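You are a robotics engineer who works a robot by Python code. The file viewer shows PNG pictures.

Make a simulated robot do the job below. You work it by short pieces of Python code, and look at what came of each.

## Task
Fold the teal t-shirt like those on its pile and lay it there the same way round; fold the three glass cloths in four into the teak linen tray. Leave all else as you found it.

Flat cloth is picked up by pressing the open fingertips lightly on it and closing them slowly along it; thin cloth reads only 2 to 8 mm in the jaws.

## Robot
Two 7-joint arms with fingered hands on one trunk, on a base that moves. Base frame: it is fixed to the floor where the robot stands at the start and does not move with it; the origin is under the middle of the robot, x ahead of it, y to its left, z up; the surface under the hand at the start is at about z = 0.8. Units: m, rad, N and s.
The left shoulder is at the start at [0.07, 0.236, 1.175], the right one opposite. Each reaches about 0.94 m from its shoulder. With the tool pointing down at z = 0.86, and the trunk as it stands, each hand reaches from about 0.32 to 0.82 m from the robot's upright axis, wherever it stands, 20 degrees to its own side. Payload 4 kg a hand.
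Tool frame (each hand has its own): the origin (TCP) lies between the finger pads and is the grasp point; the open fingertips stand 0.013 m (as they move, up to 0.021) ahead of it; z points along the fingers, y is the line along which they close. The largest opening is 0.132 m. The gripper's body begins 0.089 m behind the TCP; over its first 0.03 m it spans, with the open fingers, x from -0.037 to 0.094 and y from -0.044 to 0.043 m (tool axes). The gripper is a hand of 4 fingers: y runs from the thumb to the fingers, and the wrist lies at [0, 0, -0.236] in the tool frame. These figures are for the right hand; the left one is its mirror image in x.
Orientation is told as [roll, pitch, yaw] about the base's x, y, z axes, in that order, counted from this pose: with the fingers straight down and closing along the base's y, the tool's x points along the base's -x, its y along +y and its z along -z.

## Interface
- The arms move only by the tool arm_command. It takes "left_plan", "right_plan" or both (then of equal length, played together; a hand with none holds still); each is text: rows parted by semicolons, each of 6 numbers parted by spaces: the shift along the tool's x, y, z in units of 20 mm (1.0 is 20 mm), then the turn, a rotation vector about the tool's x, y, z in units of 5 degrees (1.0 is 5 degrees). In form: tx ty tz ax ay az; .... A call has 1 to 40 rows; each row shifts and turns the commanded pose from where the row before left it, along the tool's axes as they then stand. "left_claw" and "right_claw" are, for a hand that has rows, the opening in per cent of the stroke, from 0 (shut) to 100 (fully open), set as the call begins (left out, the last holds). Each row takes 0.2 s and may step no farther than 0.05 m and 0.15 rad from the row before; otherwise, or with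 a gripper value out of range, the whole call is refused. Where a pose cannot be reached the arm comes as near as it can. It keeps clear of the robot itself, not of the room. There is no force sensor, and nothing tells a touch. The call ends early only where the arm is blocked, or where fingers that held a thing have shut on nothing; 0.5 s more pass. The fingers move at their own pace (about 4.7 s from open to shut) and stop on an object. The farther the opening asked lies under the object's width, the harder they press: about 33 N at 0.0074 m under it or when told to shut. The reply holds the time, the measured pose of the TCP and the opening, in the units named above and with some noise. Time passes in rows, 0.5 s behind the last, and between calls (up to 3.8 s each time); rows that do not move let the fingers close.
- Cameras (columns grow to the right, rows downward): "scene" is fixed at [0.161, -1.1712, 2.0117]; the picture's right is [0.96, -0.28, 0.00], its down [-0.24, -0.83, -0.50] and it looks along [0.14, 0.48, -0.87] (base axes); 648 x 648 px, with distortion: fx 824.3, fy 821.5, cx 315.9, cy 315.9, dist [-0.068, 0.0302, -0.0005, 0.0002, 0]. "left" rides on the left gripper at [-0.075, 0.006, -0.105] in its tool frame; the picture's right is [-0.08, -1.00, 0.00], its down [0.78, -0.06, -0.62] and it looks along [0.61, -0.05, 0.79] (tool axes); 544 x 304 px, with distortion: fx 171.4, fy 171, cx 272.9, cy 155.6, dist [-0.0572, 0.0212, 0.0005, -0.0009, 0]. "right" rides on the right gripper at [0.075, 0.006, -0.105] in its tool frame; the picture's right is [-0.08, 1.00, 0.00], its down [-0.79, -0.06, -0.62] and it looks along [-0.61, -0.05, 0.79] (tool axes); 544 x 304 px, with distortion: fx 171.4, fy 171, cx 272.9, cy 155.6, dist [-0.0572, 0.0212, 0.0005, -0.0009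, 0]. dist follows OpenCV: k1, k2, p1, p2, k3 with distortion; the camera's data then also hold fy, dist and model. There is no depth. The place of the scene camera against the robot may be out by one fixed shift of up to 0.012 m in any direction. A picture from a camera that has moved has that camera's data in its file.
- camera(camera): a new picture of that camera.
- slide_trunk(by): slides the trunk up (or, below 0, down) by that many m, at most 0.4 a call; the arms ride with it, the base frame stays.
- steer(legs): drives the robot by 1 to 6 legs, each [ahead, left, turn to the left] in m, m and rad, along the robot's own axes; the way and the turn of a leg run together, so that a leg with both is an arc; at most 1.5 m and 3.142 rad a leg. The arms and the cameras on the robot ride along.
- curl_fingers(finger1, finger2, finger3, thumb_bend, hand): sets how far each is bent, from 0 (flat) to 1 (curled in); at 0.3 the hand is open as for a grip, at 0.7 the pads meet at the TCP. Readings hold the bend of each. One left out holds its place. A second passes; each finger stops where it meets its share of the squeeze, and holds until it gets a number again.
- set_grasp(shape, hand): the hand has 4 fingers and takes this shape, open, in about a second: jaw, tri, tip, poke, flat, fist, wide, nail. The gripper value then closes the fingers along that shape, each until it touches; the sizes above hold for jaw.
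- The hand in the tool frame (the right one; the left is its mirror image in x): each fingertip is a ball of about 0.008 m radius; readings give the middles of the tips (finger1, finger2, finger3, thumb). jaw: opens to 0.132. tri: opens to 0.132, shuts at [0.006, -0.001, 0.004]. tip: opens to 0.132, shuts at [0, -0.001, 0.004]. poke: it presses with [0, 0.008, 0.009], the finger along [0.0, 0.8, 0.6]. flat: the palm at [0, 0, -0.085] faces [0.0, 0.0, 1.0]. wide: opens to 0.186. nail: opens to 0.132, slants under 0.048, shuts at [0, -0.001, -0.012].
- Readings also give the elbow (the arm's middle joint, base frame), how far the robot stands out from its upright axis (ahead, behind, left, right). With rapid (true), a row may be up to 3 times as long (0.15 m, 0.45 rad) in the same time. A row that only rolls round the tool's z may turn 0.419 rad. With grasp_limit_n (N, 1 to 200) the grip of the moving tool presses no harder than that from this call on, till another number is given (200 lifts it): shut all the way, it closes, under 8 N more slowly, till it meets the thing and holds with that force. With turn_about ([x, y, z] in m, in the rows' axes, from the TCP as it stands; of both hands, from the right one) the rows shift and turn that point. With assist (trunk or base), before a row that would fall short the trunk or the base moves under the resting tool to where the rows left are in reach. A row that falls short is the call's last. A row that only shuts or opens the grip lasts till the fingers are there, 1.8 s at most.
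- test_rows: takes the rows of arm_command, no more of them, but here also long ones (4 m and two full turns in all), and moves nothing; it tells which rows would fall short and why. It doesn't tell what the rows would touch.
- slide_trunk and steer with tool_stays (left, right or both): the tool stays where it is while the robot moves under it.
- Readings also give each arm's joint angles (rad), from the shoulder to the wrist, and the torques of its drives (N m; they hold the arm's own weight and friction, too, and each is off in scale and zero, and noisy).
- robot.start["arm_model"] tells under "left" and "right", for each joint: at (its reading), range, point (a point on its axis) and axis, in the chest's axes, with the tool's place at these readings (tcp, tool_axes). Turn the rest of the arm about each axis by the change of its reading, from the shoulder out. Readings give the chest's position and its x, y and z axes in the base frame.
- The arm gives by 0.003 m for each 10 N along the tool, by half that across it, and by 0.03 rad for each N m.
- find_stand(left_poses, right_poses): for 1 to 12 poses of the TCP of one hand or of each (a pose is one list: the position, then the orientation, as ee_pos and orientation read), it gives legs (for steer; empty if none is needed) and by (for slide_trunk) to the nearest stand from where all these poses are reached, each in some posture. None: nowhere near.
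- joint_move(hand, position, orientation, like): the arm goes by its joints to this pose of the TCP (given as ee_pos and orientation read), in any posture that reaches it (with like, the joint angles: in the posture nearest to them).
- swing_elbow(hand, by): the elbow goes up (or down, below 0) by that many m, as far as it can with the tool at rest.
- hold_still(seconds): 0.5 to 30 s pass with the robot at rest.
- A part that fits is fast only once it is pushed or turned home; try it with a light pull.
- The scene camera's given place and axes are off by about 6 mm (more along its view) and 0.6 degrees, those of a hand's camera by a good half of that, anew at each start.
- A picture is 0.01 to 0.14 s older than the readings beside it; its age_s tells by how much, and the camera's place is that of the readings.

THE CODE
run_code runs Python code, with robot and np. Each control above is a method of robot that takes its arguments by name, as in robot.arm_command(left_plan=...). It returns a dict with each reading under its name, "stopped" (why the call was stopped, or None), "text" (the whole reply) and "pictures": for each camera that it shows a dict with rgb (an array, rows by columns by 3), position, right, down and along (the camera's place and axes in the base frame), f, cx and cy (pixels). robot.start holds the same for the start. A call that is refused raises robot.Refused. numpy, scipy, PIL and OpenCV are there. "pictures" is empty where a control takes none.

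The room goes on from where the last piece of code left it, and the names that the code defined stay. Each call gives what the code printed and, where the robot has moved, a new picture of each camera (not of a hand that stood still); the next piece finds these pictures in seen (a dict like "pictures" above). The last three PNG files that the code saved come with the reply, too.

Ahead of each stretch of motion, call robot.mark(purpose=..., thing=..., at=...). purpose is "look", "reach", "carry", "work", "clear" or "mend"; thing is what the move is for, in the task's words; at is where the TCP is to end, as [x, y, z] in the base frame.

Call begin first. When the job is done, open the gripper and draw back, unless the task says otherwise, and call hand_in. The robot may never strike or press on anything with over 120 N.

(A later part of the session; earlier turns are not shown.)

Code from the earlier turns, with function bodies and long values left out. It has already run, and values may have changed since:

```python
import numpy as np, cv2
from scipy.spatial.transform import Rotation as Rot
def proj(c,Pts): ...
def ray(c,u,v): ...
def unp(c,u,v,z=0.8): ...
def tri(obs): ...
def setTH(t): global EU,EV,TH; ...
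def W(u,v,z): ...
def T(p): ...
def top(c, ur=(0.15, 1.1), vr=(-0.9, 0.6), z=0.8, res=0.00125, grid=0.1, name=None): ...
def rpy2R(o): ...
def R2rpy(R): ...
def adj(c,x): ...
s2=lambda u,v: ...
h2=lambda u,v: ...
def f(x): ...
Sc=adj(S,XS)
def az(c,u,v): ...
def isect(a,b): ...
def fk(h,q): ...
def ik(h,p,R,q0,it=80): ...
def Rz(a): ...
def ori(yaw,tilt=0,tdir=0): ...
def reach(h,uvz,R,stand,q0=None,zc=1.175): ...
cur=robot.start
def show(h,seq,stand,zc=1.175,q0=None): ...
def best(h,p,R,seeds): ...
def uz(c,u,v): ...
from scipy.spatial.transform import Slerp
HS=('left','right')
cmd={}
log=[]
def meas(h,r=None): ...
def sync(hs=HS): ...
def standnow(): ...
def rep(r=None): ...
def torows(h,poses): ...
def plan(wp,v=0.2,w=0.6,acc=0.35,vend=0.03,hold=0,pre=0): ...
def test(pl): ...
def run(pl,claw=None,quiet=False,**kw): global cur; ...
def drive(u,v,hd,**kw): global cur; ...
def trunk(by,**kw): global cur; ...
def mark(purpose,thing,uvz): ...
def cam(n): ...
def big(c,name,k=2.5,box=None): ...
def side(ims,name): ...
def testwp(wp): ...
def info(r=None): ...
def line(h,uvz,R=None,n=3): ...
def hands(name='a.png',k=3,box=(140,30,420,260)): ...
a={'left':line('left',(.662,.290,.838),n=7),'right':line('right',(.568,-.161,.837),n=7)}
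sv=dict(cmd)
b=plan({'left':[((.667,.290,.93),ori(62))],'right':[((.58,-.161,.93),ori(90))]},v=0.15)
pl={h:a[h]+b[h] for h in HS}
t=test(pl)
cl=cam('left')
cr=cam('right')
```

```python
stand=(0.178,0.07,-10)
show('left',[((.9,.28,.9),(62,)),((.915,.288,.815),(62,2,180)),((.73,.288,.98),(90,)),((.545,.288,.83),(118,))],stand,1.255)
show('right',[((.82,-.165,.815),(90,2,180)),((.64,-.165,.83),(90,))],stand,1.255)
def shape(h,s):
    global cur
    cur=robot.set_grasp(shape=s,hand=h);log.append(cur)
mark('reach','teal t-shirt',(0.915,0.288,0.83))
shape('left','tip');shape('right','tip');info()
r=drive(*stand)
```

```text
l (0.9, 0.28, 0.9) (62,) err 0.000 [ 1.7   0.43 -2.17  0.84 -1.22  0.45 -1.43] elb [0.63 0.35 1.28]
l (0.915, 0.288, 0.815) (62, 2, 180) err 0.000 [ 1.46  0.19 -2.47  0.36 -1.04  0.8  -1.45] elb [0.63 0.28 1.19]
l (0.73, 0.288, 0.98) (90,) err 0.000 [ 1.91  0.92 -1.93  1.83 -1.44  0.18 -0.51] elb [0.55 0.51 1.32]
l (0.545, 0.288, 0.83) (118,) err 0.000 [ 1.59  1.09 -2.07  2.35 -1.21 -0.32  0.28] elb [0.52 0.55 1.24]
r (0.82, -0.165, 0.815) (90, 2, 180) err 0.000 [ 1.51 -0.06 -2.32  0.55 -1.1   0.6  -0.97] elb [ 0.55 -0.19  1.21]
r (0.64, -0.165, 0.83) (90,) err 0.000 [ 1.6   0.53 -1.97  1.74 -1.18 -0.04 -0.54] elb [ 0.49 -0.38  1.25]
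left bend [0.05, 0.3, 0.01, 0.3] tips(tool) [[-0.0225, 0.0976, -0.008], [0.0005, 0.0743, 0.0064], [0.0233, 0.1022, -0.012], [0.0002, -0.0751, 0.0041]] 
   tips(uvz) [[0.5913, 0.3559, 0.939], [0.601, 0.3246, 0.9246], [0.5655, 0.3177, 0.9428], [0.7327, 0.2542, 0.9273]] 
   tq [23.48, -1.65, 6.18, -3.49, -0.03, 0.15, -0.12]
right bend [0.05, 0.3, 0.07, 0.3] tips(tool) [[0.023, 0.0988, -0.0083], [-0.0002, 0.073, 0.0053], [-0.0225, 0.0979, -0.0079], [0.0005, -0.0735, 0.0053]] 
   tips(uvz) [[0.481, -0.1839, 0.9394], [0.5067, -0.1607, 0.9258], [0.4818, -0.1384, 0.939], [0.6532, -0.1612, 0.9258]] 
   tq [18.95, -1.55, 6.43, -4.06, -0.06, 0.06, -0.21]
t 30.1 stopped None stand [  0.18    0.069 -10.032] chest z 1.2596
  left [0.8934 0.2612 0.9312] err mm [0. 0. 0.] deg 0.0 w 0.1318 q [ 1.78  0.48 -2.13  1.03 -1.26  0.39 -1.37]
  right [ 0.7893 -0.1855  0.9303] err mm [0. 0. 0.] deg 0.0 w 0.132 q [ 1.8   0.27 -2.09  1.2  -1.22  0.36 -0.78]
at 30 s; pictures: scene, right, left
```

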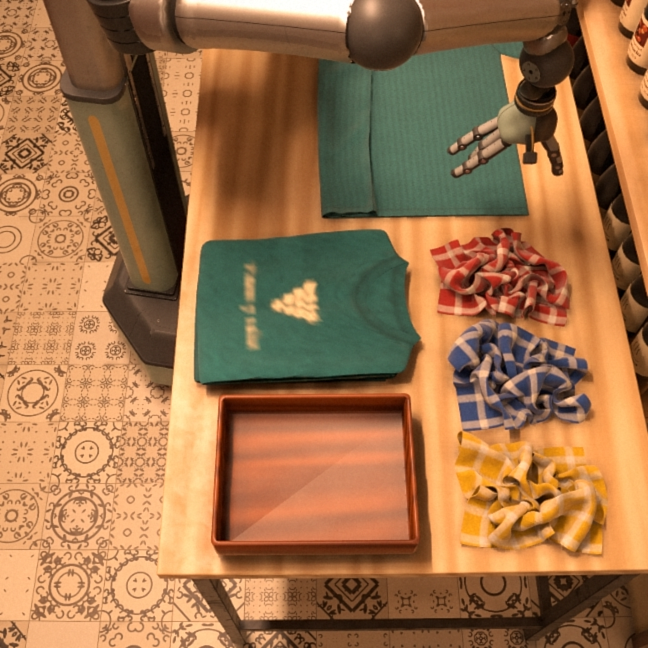

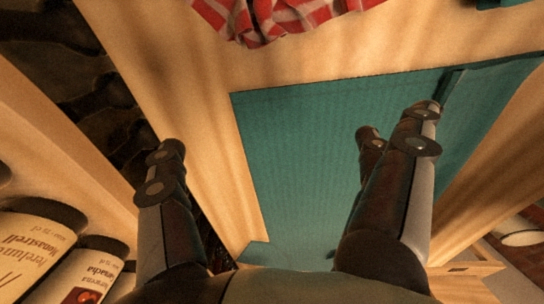

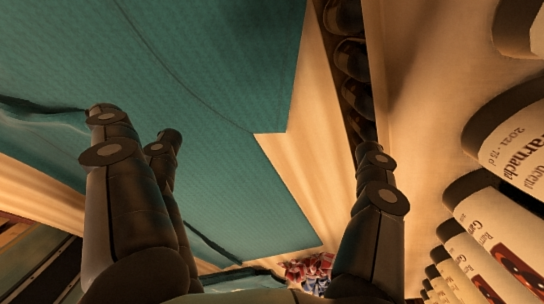

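```python
cl=cam('left');cr=cam('right')
print([T(unp(cl,*p,0.807)).round(3) for p in [(253,133),(286,132),(306,3),(322,246)]],[T(unp(cr,*p,0.807)).round(3) for p in [(229.5,93),(270,242),(443,71)]])
print([T(unp(cam('scene'),*p,0.807)).round(3) for p in [(528,215)]])
mark('reach','teal t-shirt',(0.912,0.286,0.828))
pl=plan({'left':[((.893,.275,.875),ori(61,1,180)),((.912,.286,.828),ori(62,2,180))],'right':[((.812,-.172,.875),ori(90,1,180)),((.822,-.168,.828),ori(90,2,180))]},v=0.04)
t=test(pl)
testwp({'left':[((.893,.275,.875),ori(61,1,180)),((.912,.286,.828),ori(62,2,180)),((.912,.286,.813),ori(62,2,180)),((.88,.286,.87),ori(70,0,180)),((.73,.288,.975),ori(90)),((.545,.288,.83),ori(118))]})
```

```text
[array([0.84 , 0.221, 0.807]), array([0.886, 0.2  , 0.807]), array([0.966, 0.331, 0.807]), array([ 0.829, -0.205,  0.807])] [array([ 0.846, -0.193,  0.807]), array([0.845, 0.228, 0.807]), array([ 0.573, -0.192,  0.807])]
[array([ 0.84 , -0.194,  0.807])]
15 rows: every row is in reach
left fingertips at the last pose, as now bent (base frame): [[0.899, 0.119, 0.839], [0.9, 0.086, 0.826], [0.865, 0.088, 0.844], [1.009, -0.017, 0.822]]
right fingertips at the last pose, as now bent (base frame): [[0.647, -0.376, 0.84], [0.676, -0.36, 0.825], [0.655, -0.33, 0.844], [0.82, -0.399, 0.822]]
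every row is in reach
at 30 s; pictures: scene
```

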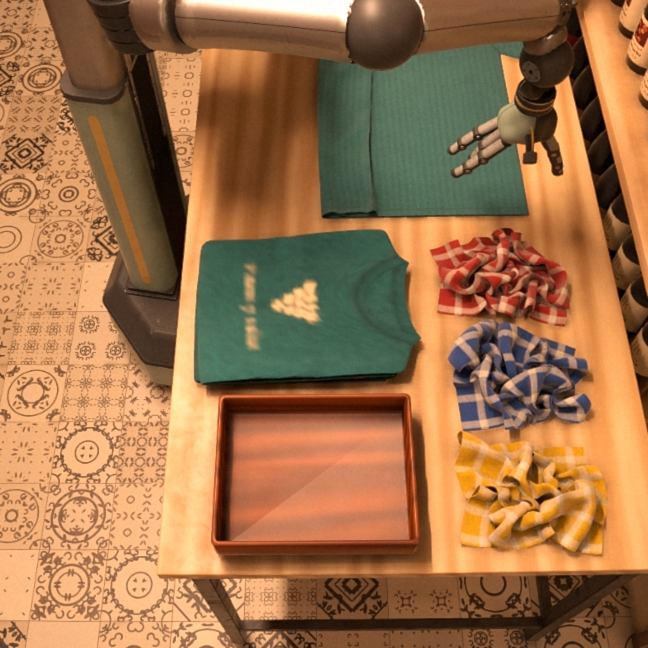

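```python
mark('reach','teal t-shirt',(0.910,0.284,0.815))
pl=plan({'left':[((.893,.275,.875),ori(60,1,180)),((.909,.284,.832),ori(59,2,180)),((.910,.284,.815),ori(59,2,180))],'right':[((.812,-.178,.875),ori(90,1,180)),((.823,-.175,.832),ori(90,2,180)),((.824,-.175,.816),ori(90,2,180))]},v=0.038,vend=0.02)
t=test(pl)
if 'short' not in t['text']:
    r=run(pl,claw={'left':.036,'right':.036});info();hands()
```

```text
17 rows: every row is in reach
left fingertips at the last pose, as now bent (base frame): [[0.901, 0.12, 0.826], [0.901, 0.087, 0.813], [0.865, 0.091, 0.831], [1.004, -0.021, 0.809]]
right fingertips at the last pose, as now bent (base frame): [[0.647, -0.383, 0.828], [0.676, -0.367, 0.813], [0.656, -0.338, 0.832], [0.821, -0.407, 0.81]]
t 34.6 stopped None stand [  0.18    0.069 -10.032] chest z 1.2596
  left [0.9095 0.2844 0.8153] err mm [-0.5  0.4  0.3] deg 0.4 w 0.0355 q [ 1.52  0.33 -2.25  0.62 -1.1   0.53 -1.51]
  right [ 0.8258 -0.1746  0.8182] err mm [1.8 0.4 2.2] deg 0.5 w 0.0357 q [ 1.54  0.01 -2.26  0.68 -1.09  0.51 -0.95]
left bend [0.05, 0.59, 0.0, 0.59] tips(tool) [[-0.0225, 0.0976, -0.008], [0.0003, 0.0258, 0.0051], [0.0231, 0.1025, -0.0117], [-0.0003, -0.0282, 0.0042]] 
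   tips(uvz) [[0.8374, 0.3538, 0.8253], [0.887, 0.2973, 0.8108], [0.81, 0.3171, 0.8298], [0.9337, 0.2702, 0.8104]] 
   tq [24.31, -0.91, 3.13, -5.08, -0.08, 0.22, -0.2]
right bend [0.01, 0.59, 0.01, 0.6] tips(tool) [[0.0234, 0.1013, -0.0114], [0.0, 0.0263, 0.0053], [-0.0235, 0.1034, -0.0119], [0.0007, -0.0272, 0.0037]] 
   tips(uvz) [[0.7249, -0.1983, 0.8322], [0.7994, -0.1747, 0.8136], [0.7227, -0.1515, 0.8328], [0.8529, -0.1752, 0.8138]] 
   tq [17.73, -1.3, 3.03, -4.62, 0.02, -0.06, -0.16]
at 35 s; pictures: scene, right, left, a.png
```

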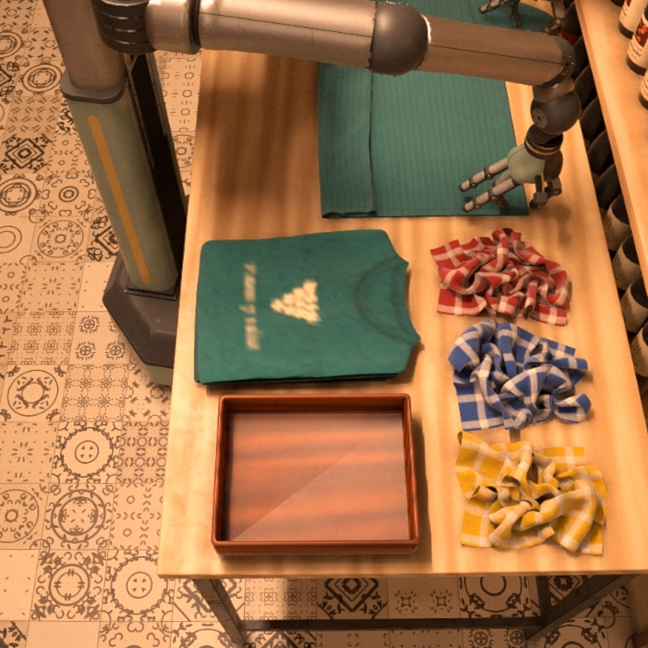

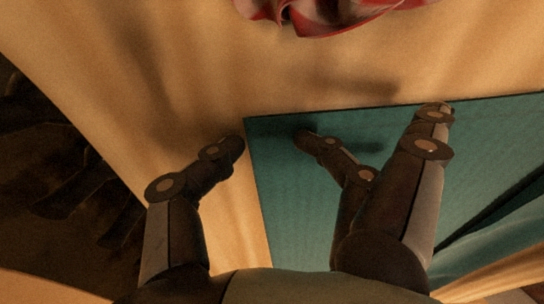

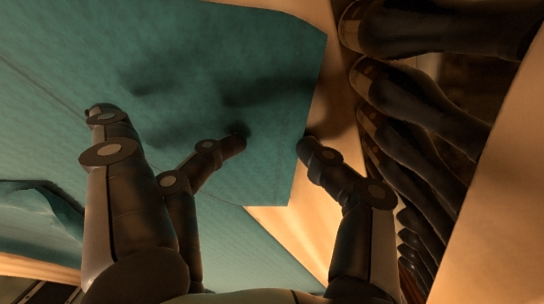

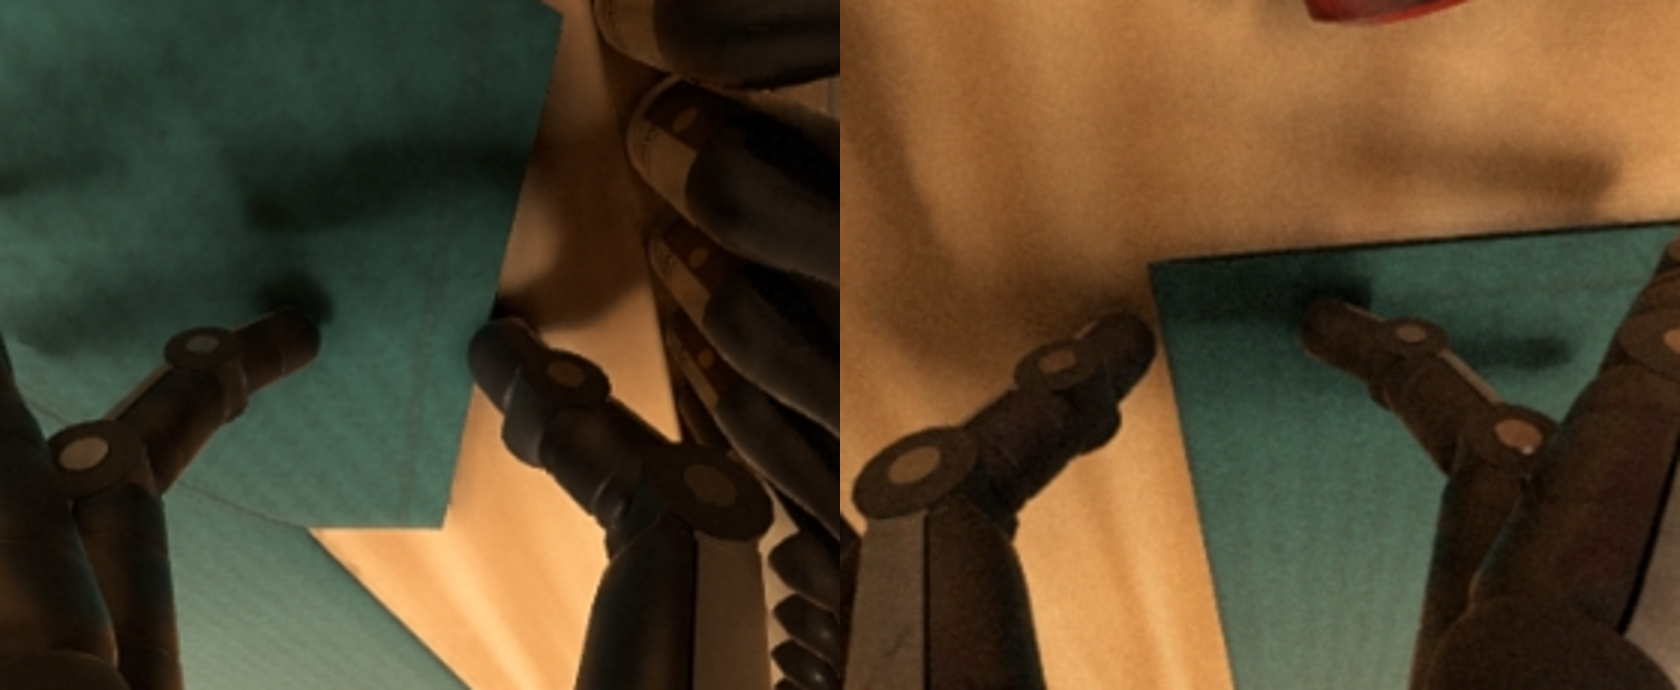

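```python
mark('work','teal t-shirt',(0.905,0.287,0.812))
r=run({'left':line('left',(.910,.284,.812),n=1),'right':line('right',(.823,-.175,.815),n=1)})
def lin(h,uvz,n,R=None):
    p0,Ra=cmd[h];p1=W(*uvz);R=Ra if R is None else R
    sl=Slerp([0,1],Rot.from_matrix([Ra,R]))
    return [(p0+(p1-p0)*s,sl(s).as_matrix()) for s in np.linspace(0,1,n+1)[1:]]
r=run({'left':lin('left',(.905,.287,.812),7),'right':lin('right',(.817,-.175,.815),7)},claw={'left':0,'right':0})
info();hands()
```

```text
t 35.4 stopped None stand [  0.18    0.069 -10.032] chest z 1.2598
  left [0.9096 0.2844 0.8145] err mm [-0.4  0.4  2.5] deg 0.5 w 0.0362 q [ 1.52  0.32 -2.25  0.61 -1.1   0.54 -1.51]
  right [ 0.825  -0.1747  0.8183] err mm [2.  0.3 3.3] deg 0.5 w 0.0345 q [ 1.54  0.01 -2.26  0.68 -1.09  0.51 -0.95]
t 39.5 stopped None stand [  0.18    0.069 -10.032] chest z 1.2597
  left [0.9049 0.287  0.8146] err mm [-0.1 -0.   2.6] deg 0.5 w 0.0 q [ 1.53  0.36 -2.23  0.67 -1.1   0.5  -1.5 ]
  right [ 0.8191 -0.175   0.8182] err mm [ 2.1 -0.   3.2] deg 0.4 w 0.0 q [ 1.55  0.04 -2.23  0.74 -1.09  0.47 -0.94]
left bend [0.24, 0.68, 0.24, 0.7] tips(tool) [[-0.0237, 0.0798, 0.0033], [-0.0001, 0.0111, 0.0051], [0.0228, 0.0793, 0.0027], [-0.0003, -0.0053, 0.0043]] 
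   tips(uvz) [[0.8485, 0.3482, 0.8127], [0.8953, 0.2927, 0.8097], [0.8251, 0.308, 0.814], [0.9095, 0.2845, 0.8102]] 
   tq [21.66, 0.15, 3.13, -3.94, -0.37, 0.17, -0.18]
right bend [0.16, 0.69, 0.17, 0.7] tips(tool) [[0.0236, 0.0874, -0.0001], [0.0002, 0.0113, 0.0048], [-0.0232, 0.0855, -0.0007], [-0.0005, -0.0065, 0.0038]] 
   tips(uvz) [[0.7319, -0.1989, 0.8207], [0.8077, -0.1752, 0.8137], [0.7336, -0.1521, 0.8213], [0.8255, -0.1745, 0.8142]] 
   tq [16.21, -2.01, 2.22, -3.33, -0.61, 0.09, -0.17]
at 39 s; pictures: scene, right, left, a.png
```

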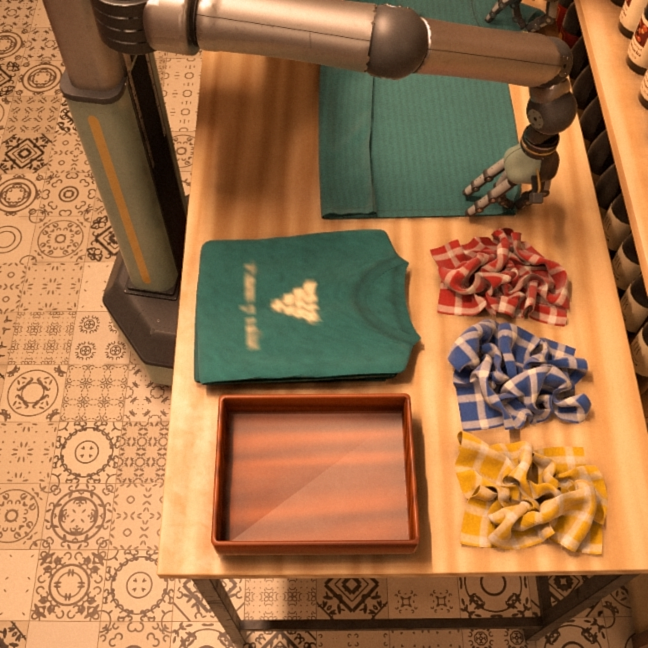

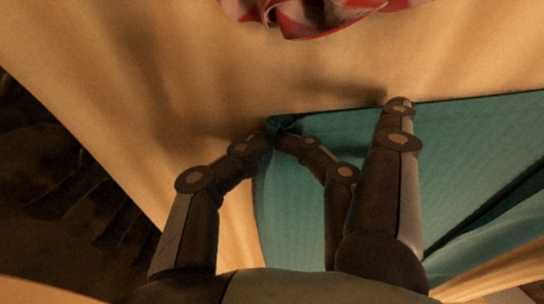

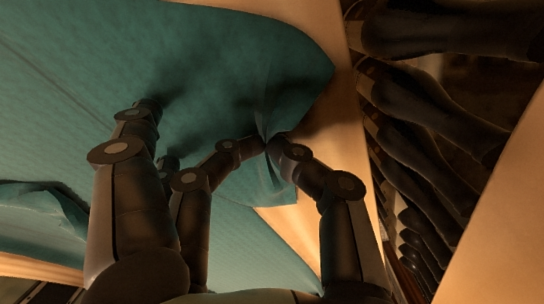

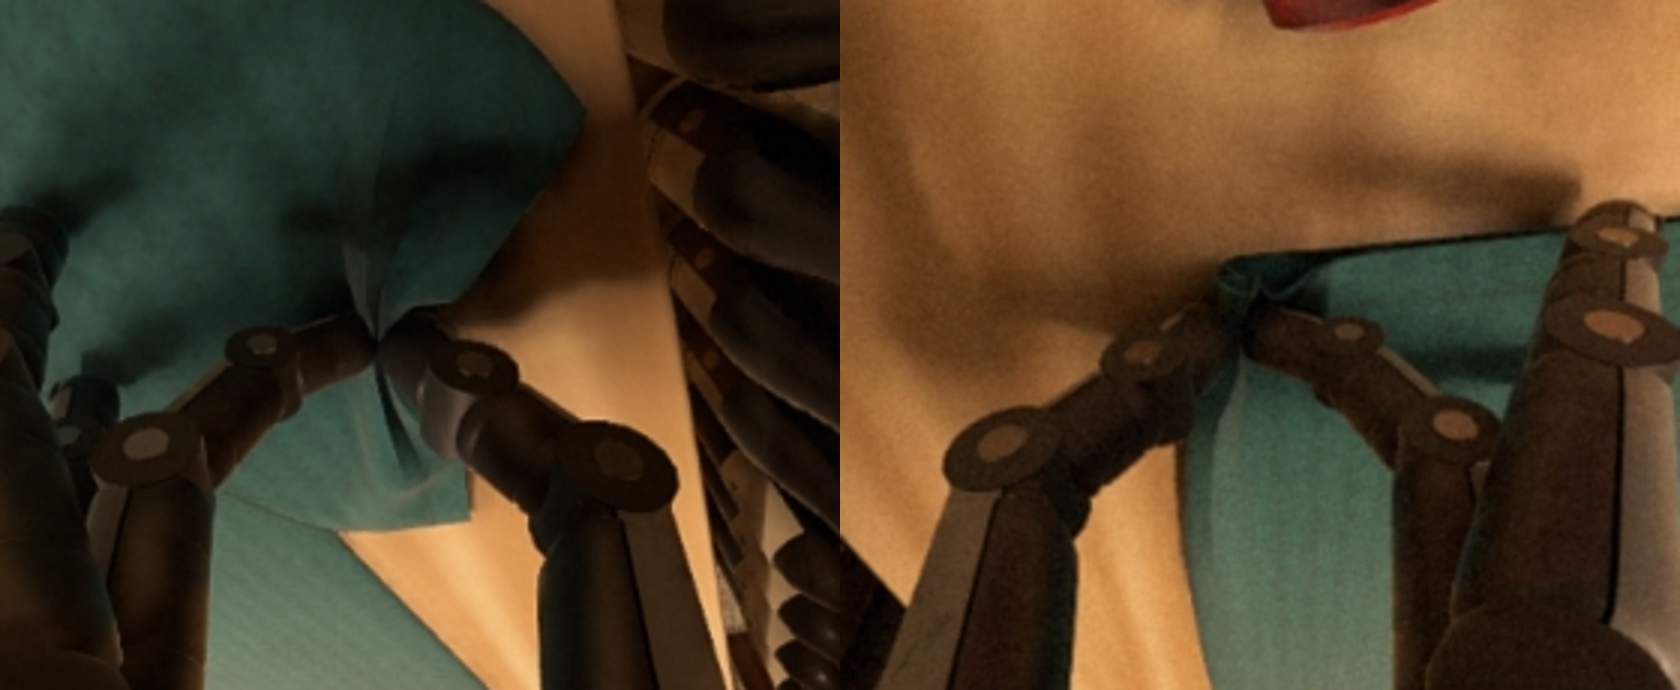

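```python
mark('work','teal t-shirt',(0.578,0.285,0.835))
pl=plan({'left':[((.877,.286,.858),ori(64,2,180)),((.808,.285,.924),ori(76,1,180)),((.733,.285,.958),ori(90)),((.665,.285,.932),ori(103)),((.607,.285,.877),ori(115)),((.578,.285,.836),ori(120))],
         'right':[((.805,-.175,.842),ori(90,2,180)),((.773,-.175,.875),ori(90,1,180)),((.737,-.175,.893),ori(90)),((.705,-.175,.882),ori(90)),((.678,-.175,.854),ori(90)),((.667,-.175,.830),ori(90))]},v=0.12)
t=test(pl)
def views(ur=(.35,.95),vr=(-.3,.55),z=0.81,res=0.0009):
    cl,cr,Sn=cam('left'),cam('right'),cam('scene')
    side([big(cl,None,1.7),big(cr,None,1.7)],'a.png')
    top(Sn,ur=ur,vr=(vr[0],min(vr[1],.42)),z=z,res=res*0.85,grid=.05,name='b.png')
    side([top(c,ur=ur,vr=vr,z=z,res=res,grid=.05) for c in (cl,cr)],'c.png')
if 'short' not in t['text']:
    r=run(pl);views()
```

```text
20 rows: every row is in reach
left fingertips at the last pose, as now bent (base frame): [[0.549, 0.124, 0.833], [0.622, 0.119, 0.831], [0.561, 0.079, 0.833], [0.638, 0.123, 0.832]]
right fingertips at the last pose, as now bent (base frame): [[0.506, -0.344, 0.83], [0.585, -0.342, 0.825], [0.519, -0.3, 0.83], [0.601, -0.347, 0.826]]
t 44.6 stopped None stand [  0.18    0.069 -10.032] chest z 1.2598
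  left [0.5776 0.285  0.8368] err mm [-0.4 -0.   0.8] deg 0.1 w 0.0 q [ 1.7   1.04 -2.17  2.29 -1.15 -0.26  0.3 ]
  right [ 0.6661 -0.1748  0.831 ] err mm [-0.9  0.2  1. ] deg 0.3 w 0.0 q [ 1.66  0.5  -2.08  1.7  -1.09  0.02 -0.56]
at 45 s; pictures: scene, right, left, a.png, b.png, c.png
```

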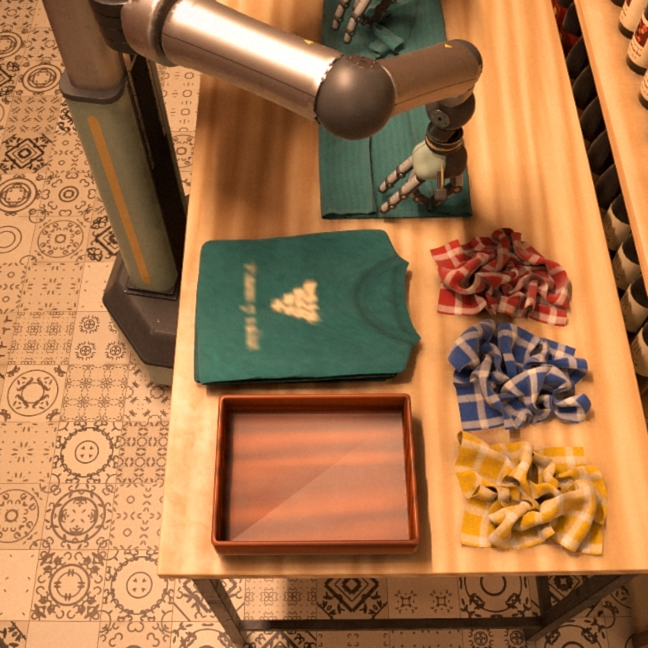

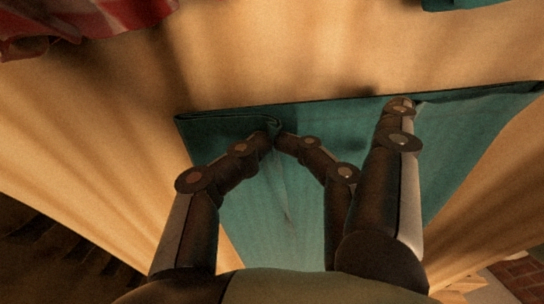

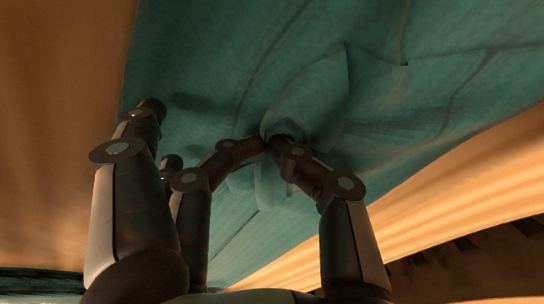

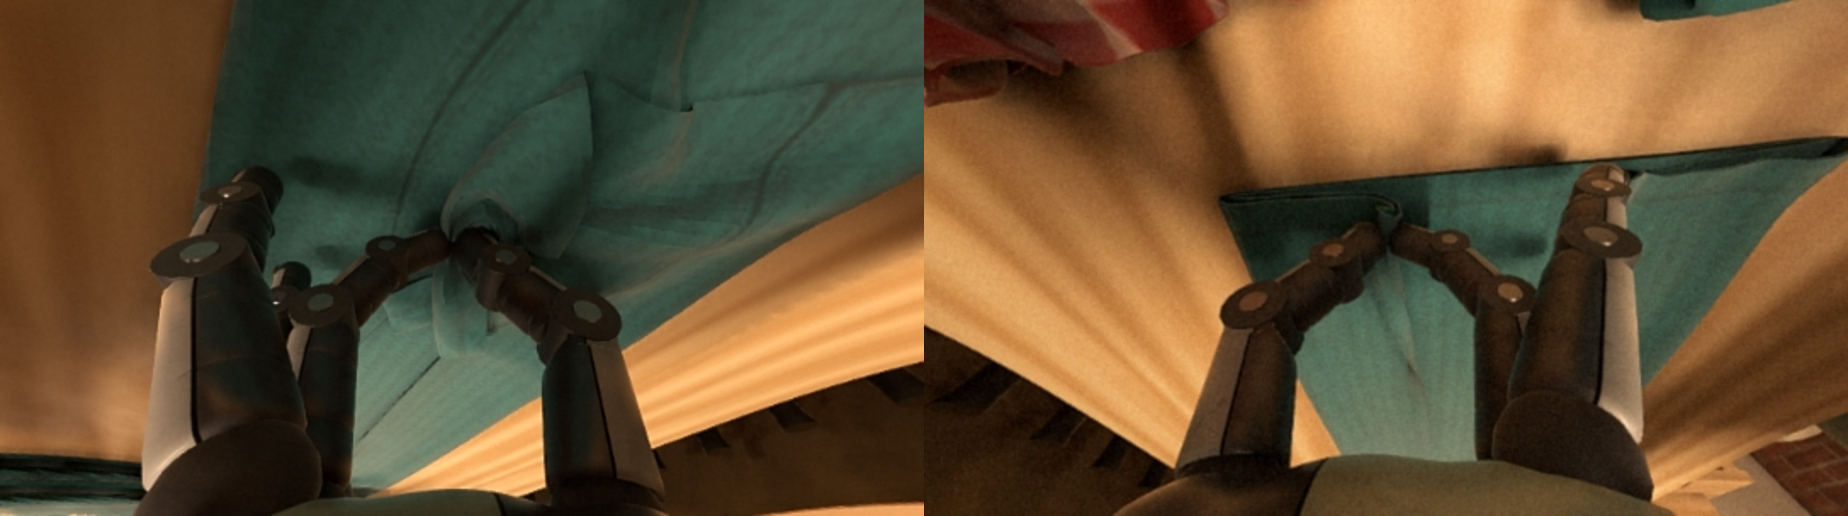

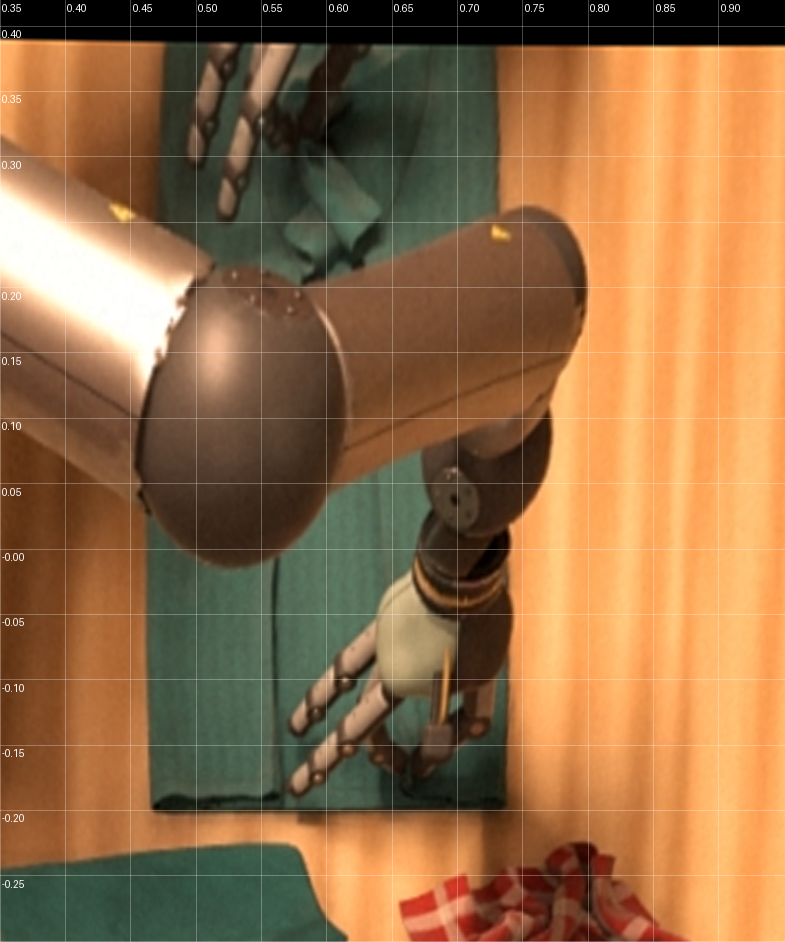

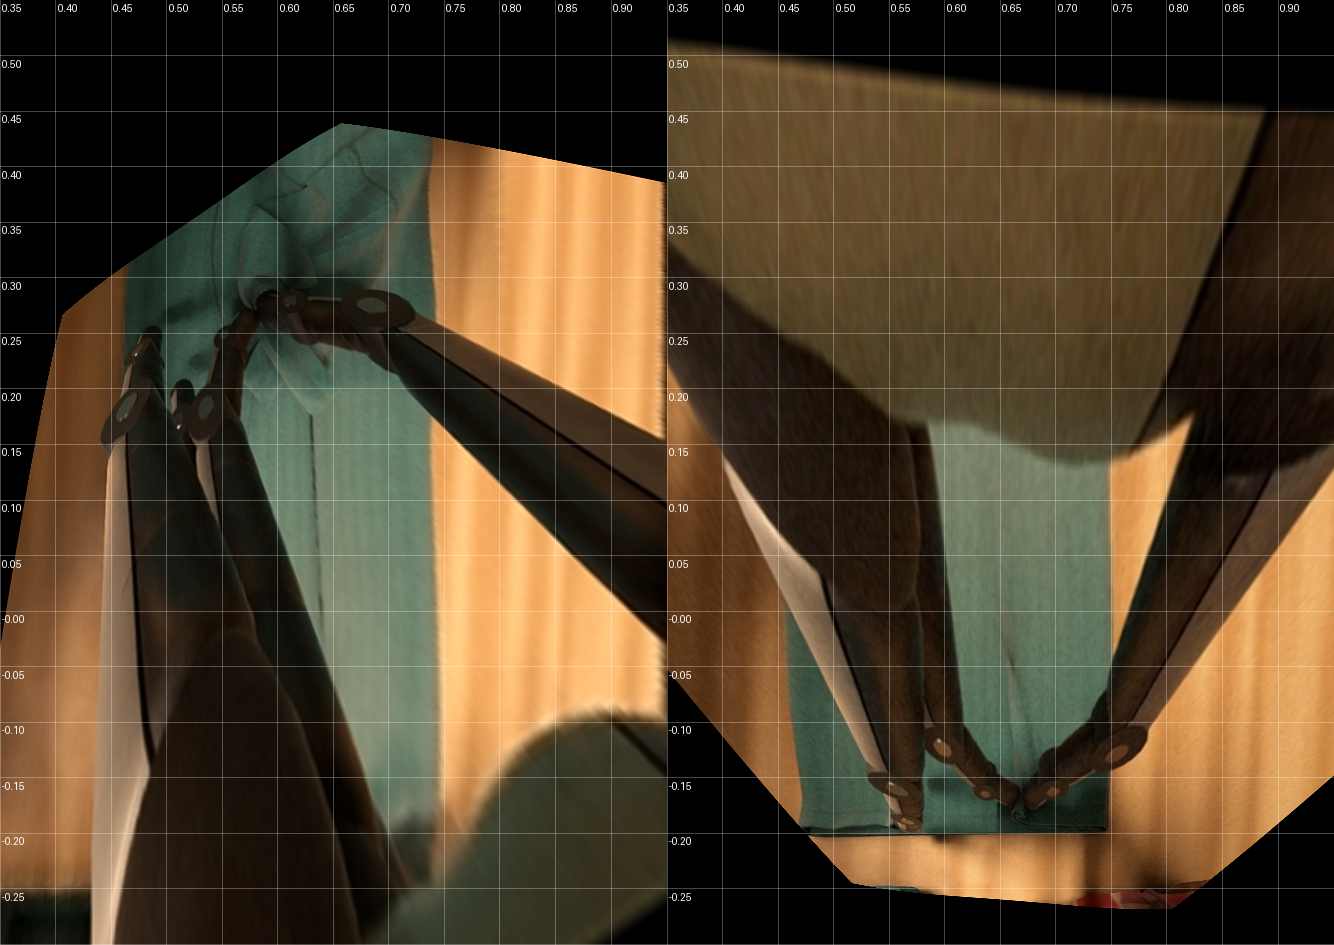

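```python
def chain(a,wp,**kw):
    sv=dict(cmd);cmd.update({h:a[h][-1] for h in a})
    b=plan(wp,**kw);cmd.update(sv)
    return {h:a[h]+b[h] for h in a}
mark('clear','teal t-shirt',(0.56,0.25,0.94))
a={'left':lin('left',(.552,.272,.840),7),'right':lin('right',(.643,-.175,.835),7)}
pl=chain(a,{'left':[((.555,.262,.90),ori(105)),((.57,.22,.95),ori(60))],'right':[((.64,-.175,.90),ori(80)),((.655,-.19,.95),ori(35))]},v=0.18)
t=test(pl)
if 'short' not in t['text']:
    r=run(pl,claw={'left':.036,'right':.036});views()
```

```text
19 rows: every row is in reach
left fingertips at the last pose, as now bent (base frame): [[0.569, 0.132, 0.946], [0.6, 0.068, 0.945], [0.536, 0.1, 0.946], [0.612, 0.056, 0.946]]
right fingertips at the last pose, as now bent (base frame): [[0.529, -0.282, 0.95], [0.576, -0.346, 0.945], [0.573, -0.268, 0.95], [0.582, -0.362, 0.946]]
t 49.1 stopped None stand [  0.18    0.069 -10.032] chest z 1.2597
  left [0.5704 0.2195 0.9505] err mm [ 0.4 -0.5  0.5] deg 0.3 w 0.0377 q [ 2.02  0.84 -2.08  2.44 -1.25  0.06 -0.38]
  right [ 0.6543 -0.1903  0.9503] err mm [-0.7 -0.3  0.3] deg 0.3 w 0.0377 q [ 1.91  0.59 -2.02  1.86 -1.24  0.2   0.45]
at 49 s; pictures: scene, right, left, a.png, b.png, c.png
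```

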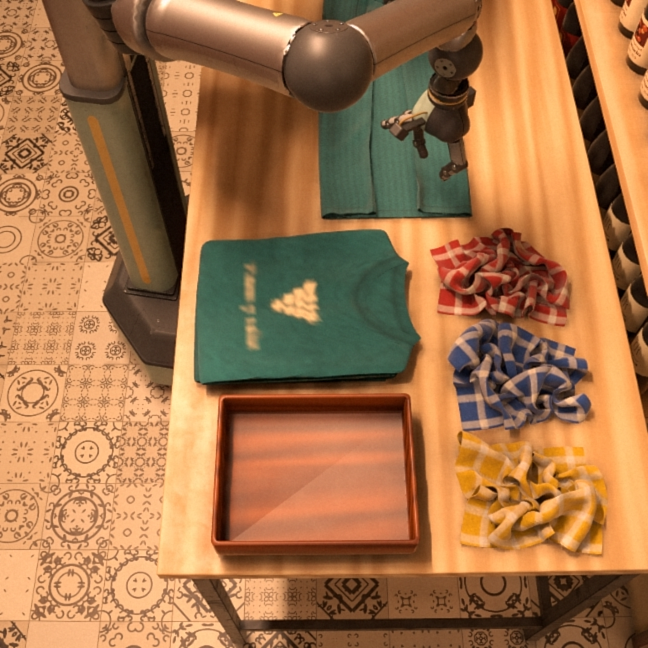

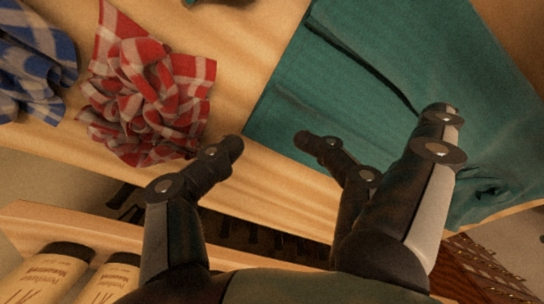

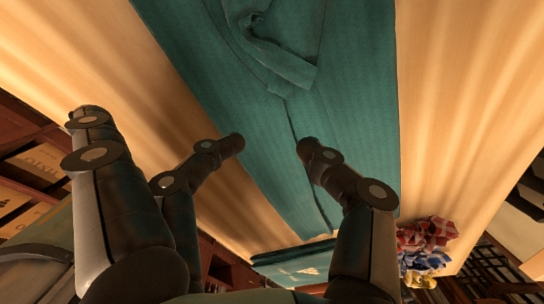

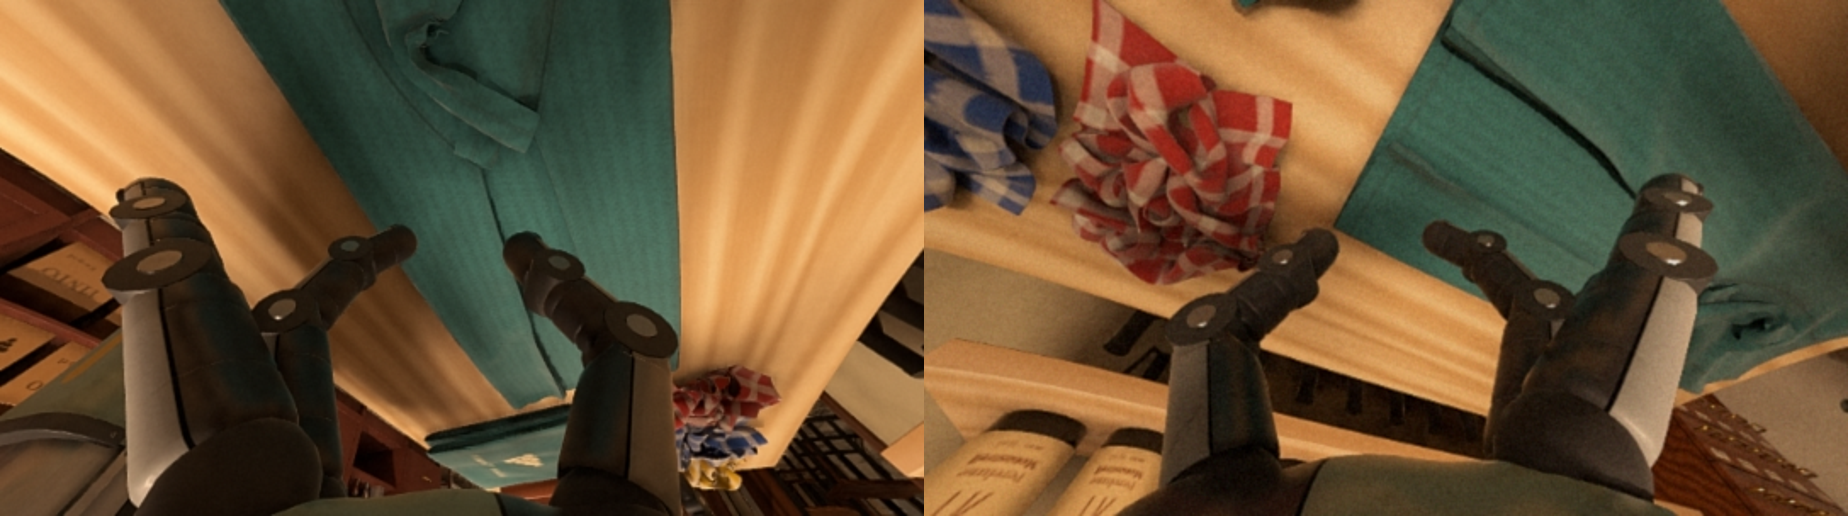

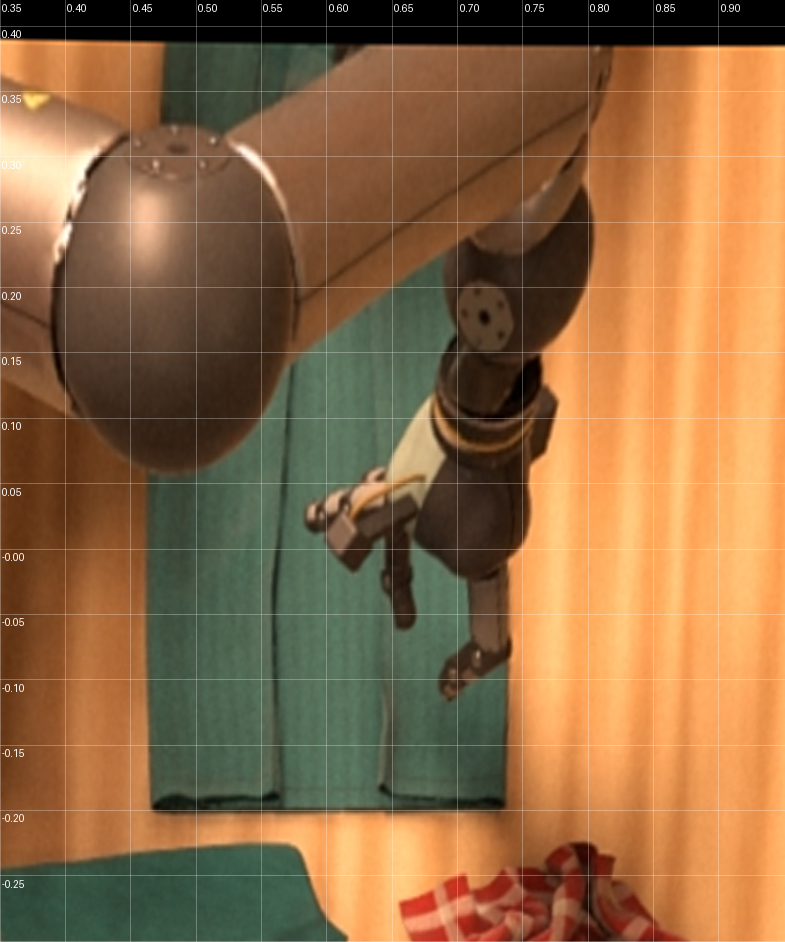

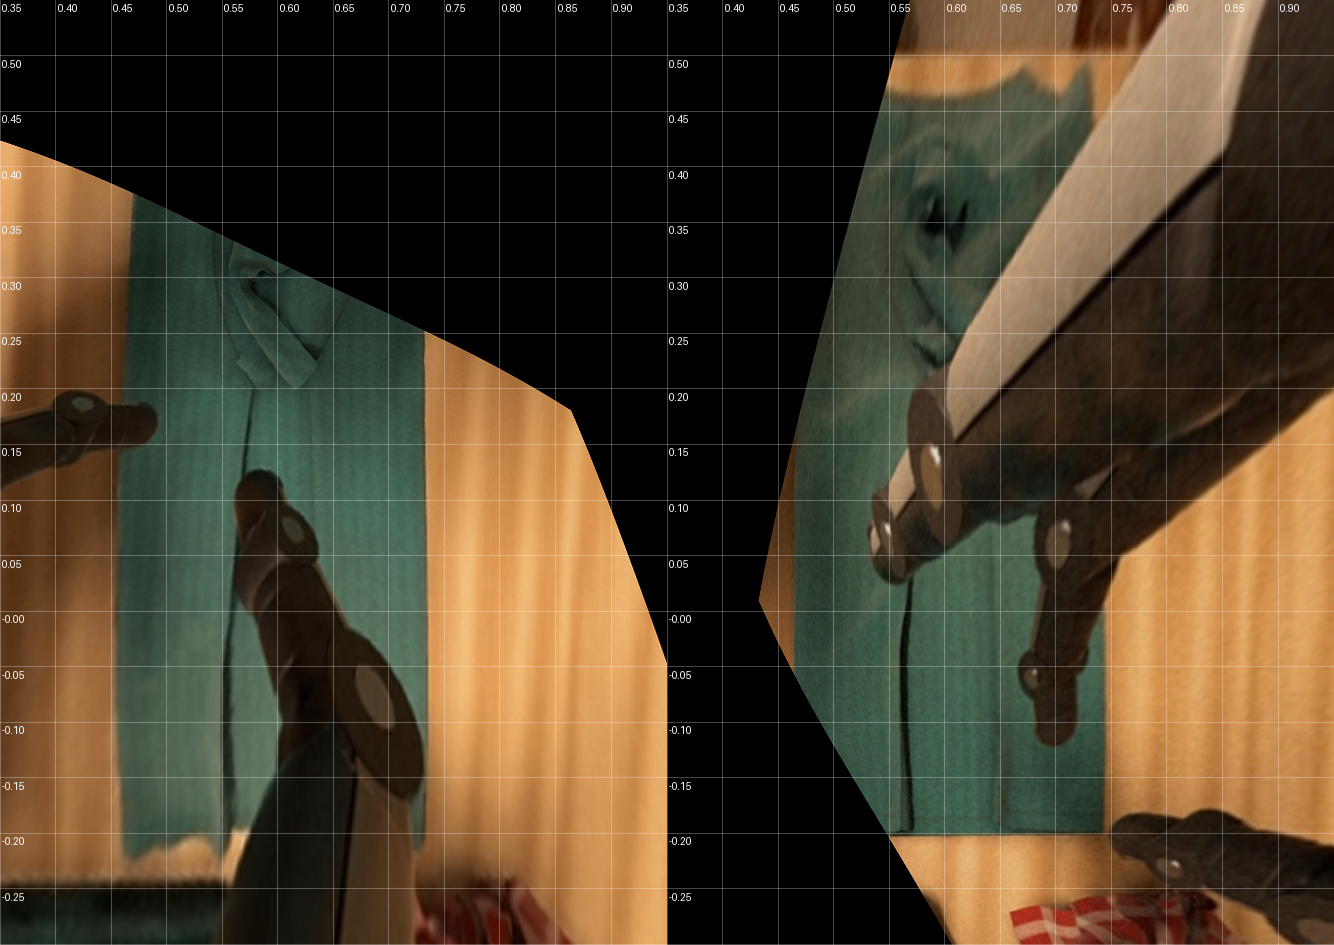

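```python
for hd,v0,v1 in [(24,-0.23,0.13),(27,-0.25,0.13),(30,-0.27,0.13)]:
    print('---',hd)
    show('left',[((.51,-.177,.83),(25,))],(0.165,v0,hd),1.26,[2.0,0.2,-2.3,1.8,-1.0,0.3,-1.8])
    show('right',[((.692,-.177,.83),(25,))],(0.165,v0,hd),1.26)
    show('left',[((.51,.45,.85),(25,))],(0.165,v1,hd),1.26,[2.0,0.2,-2.3,1.8,-1.0,0.3,-1.8])
    show('right',[((.692,.45,.85),(25,))],(0.165,v1,hd),1.26)
```

```text
--- 24
l (0.51, -0.177, 0.83) (25,) err 0.000 [ 1.73 -0.21 -2.1   1.82 -0.99  0.02 -1.13] elb [0.47 0.06 1.3 ]
r (0.692, -0.177, 0.83) (25,) err 0.000 [ 1.62  0.54 -2.04  1.72 -1.13 -0.02  1.16] elb [ 0.67 -0.43  1.26]
l (0.51, 0.45, 0.85) (25,) err 0.000 [ 1.9   0.43 -2.36  1.99 -0.87  0.03 -1.67] elb [0.37 0.61 1.34]
r (0.692, 0.45, 0.85) (25,) err 0.000 [ 1.53 -0.37 -2.18  0.54 -1.21  0.48  0.99] elb [0.55 0.21 1.23]
--- 27
l (0.51, -0.177, 0.83) (25,) err 0.000 [ 1.73 -0.21 -2.11  1.81 -0.98  0.03 -1.19] elb [0.46 0.05 1.3 ]
r (0.692, -0.177, 0.83) (25,) err 0.000 [ 1.62  0.56 -2.03  1.73 -1.13 -0.02  1.19] elb [ 0.68 -0.43  1.26]
l (0.51, 0.45, 0.85) (25,) err 0.000 [ 1.89  0.36 -2.34  1.95 -0.87  0.06 -1.69] elb [0.36 0.61 1.34]
r (0.692, 0.45, 0.85) (25,) err 0.000 [ 1.54 -0.24 -2.06  0.69 -1.23  0.35  1.03] elb [0.58 0.2  1.24]
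--- 30
l (0.51, -0.177, 0.83) (25,) err 0.000 [ 1.74 -0.21 -2.12  1.8  -0.97  0.04 -1.26] elb [0.44 0.05 1.3 ]
r (0.692, -0.177, 0.83) (25,) err 0.000 [ 1.62  0.58 -2.03  1.73 -1.14 -0.02  1.23] elb [ 0.69 -0.43  1.26]
l (0.51, 0.45, 0.85) (25,) err 0.000 [ 1.87  0.3  -2.32  1.9  -0.87  0.08 -1.71] elb [0.35 0.6  1.34]
r (0.692, 0.45, 0.85) (25,) err 0.000 [ 1.56 -0.12 -2.02  0.83 -1.22  0.29  1.09] elb [0.6  0.19 1.24]
at 49 s; pictures: none, as the robot has not moved
```

```python
mark('reach','teal t-shirt',(0.692,-0.177,0.82))
r=drive(0.165,-0.25,28);views()
pl=plan({'left':[((.48,-.10,.90),ori(42)),((.51,-.177,.840),ori(25))],'right':[((.692,-.175,.89),ori(35)),((.692,-.177,.840),ori(25))]},v=0.2)
t=test(pl)
testwp({'left':[((.48,-.10,.90),ori(42)),((.51,-.177,.840),ori(25)),((.51,-.177,.815),ori(25)),((.51,-.15,.89),ori(25)),((.51,-.07,.99),ori(25))],'right':[((.692,-.175,.89),ori(35)),((.692,-.177,.840),ori(25)),((.692,-.177,.815),ori(25)),((.692,-.15,.89),ori(25)),((.692,-.07,.99),ori(25))]})
```

```text
t 51.4 stopped None stand [ 0.164 -0.247 27.726] chest z 1.2597
  left [0.3823 0.11   0.95  ] err mm [0. 0. 0.] deg 0.0 w 0.0377 q [ 2.02  0.85 -2.08  2.44 -1.25  0.06 -0.38]
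  right [ 0.6984 -0.1641  0.9503] err mm [0. 0. 0.] deg 0.0 w 0.0377 q [ 1.91  0.59 -2.02  1.87 -1.24  0.19  0.46]
14 rows: every row is in reach
left fingertips at the last pose, as now bent (base frame): [[0.451, -0.201, 0.852], [0.441, -0.281, 0.835], [0.405, -0.21, 0.852], [0.45, -0.334, 0.837]]
right fingertips at the last pose, as now bent (base frame): [[0.58, -0.257, 0.852], [0.616, -0.328, 0.835], [0.626, -0.252, 0.85], [0.625, -0.382, 0.837]]
every row is in reach
at 51 s; pictures: scene, right, left, a.png, b.png, c.png
```

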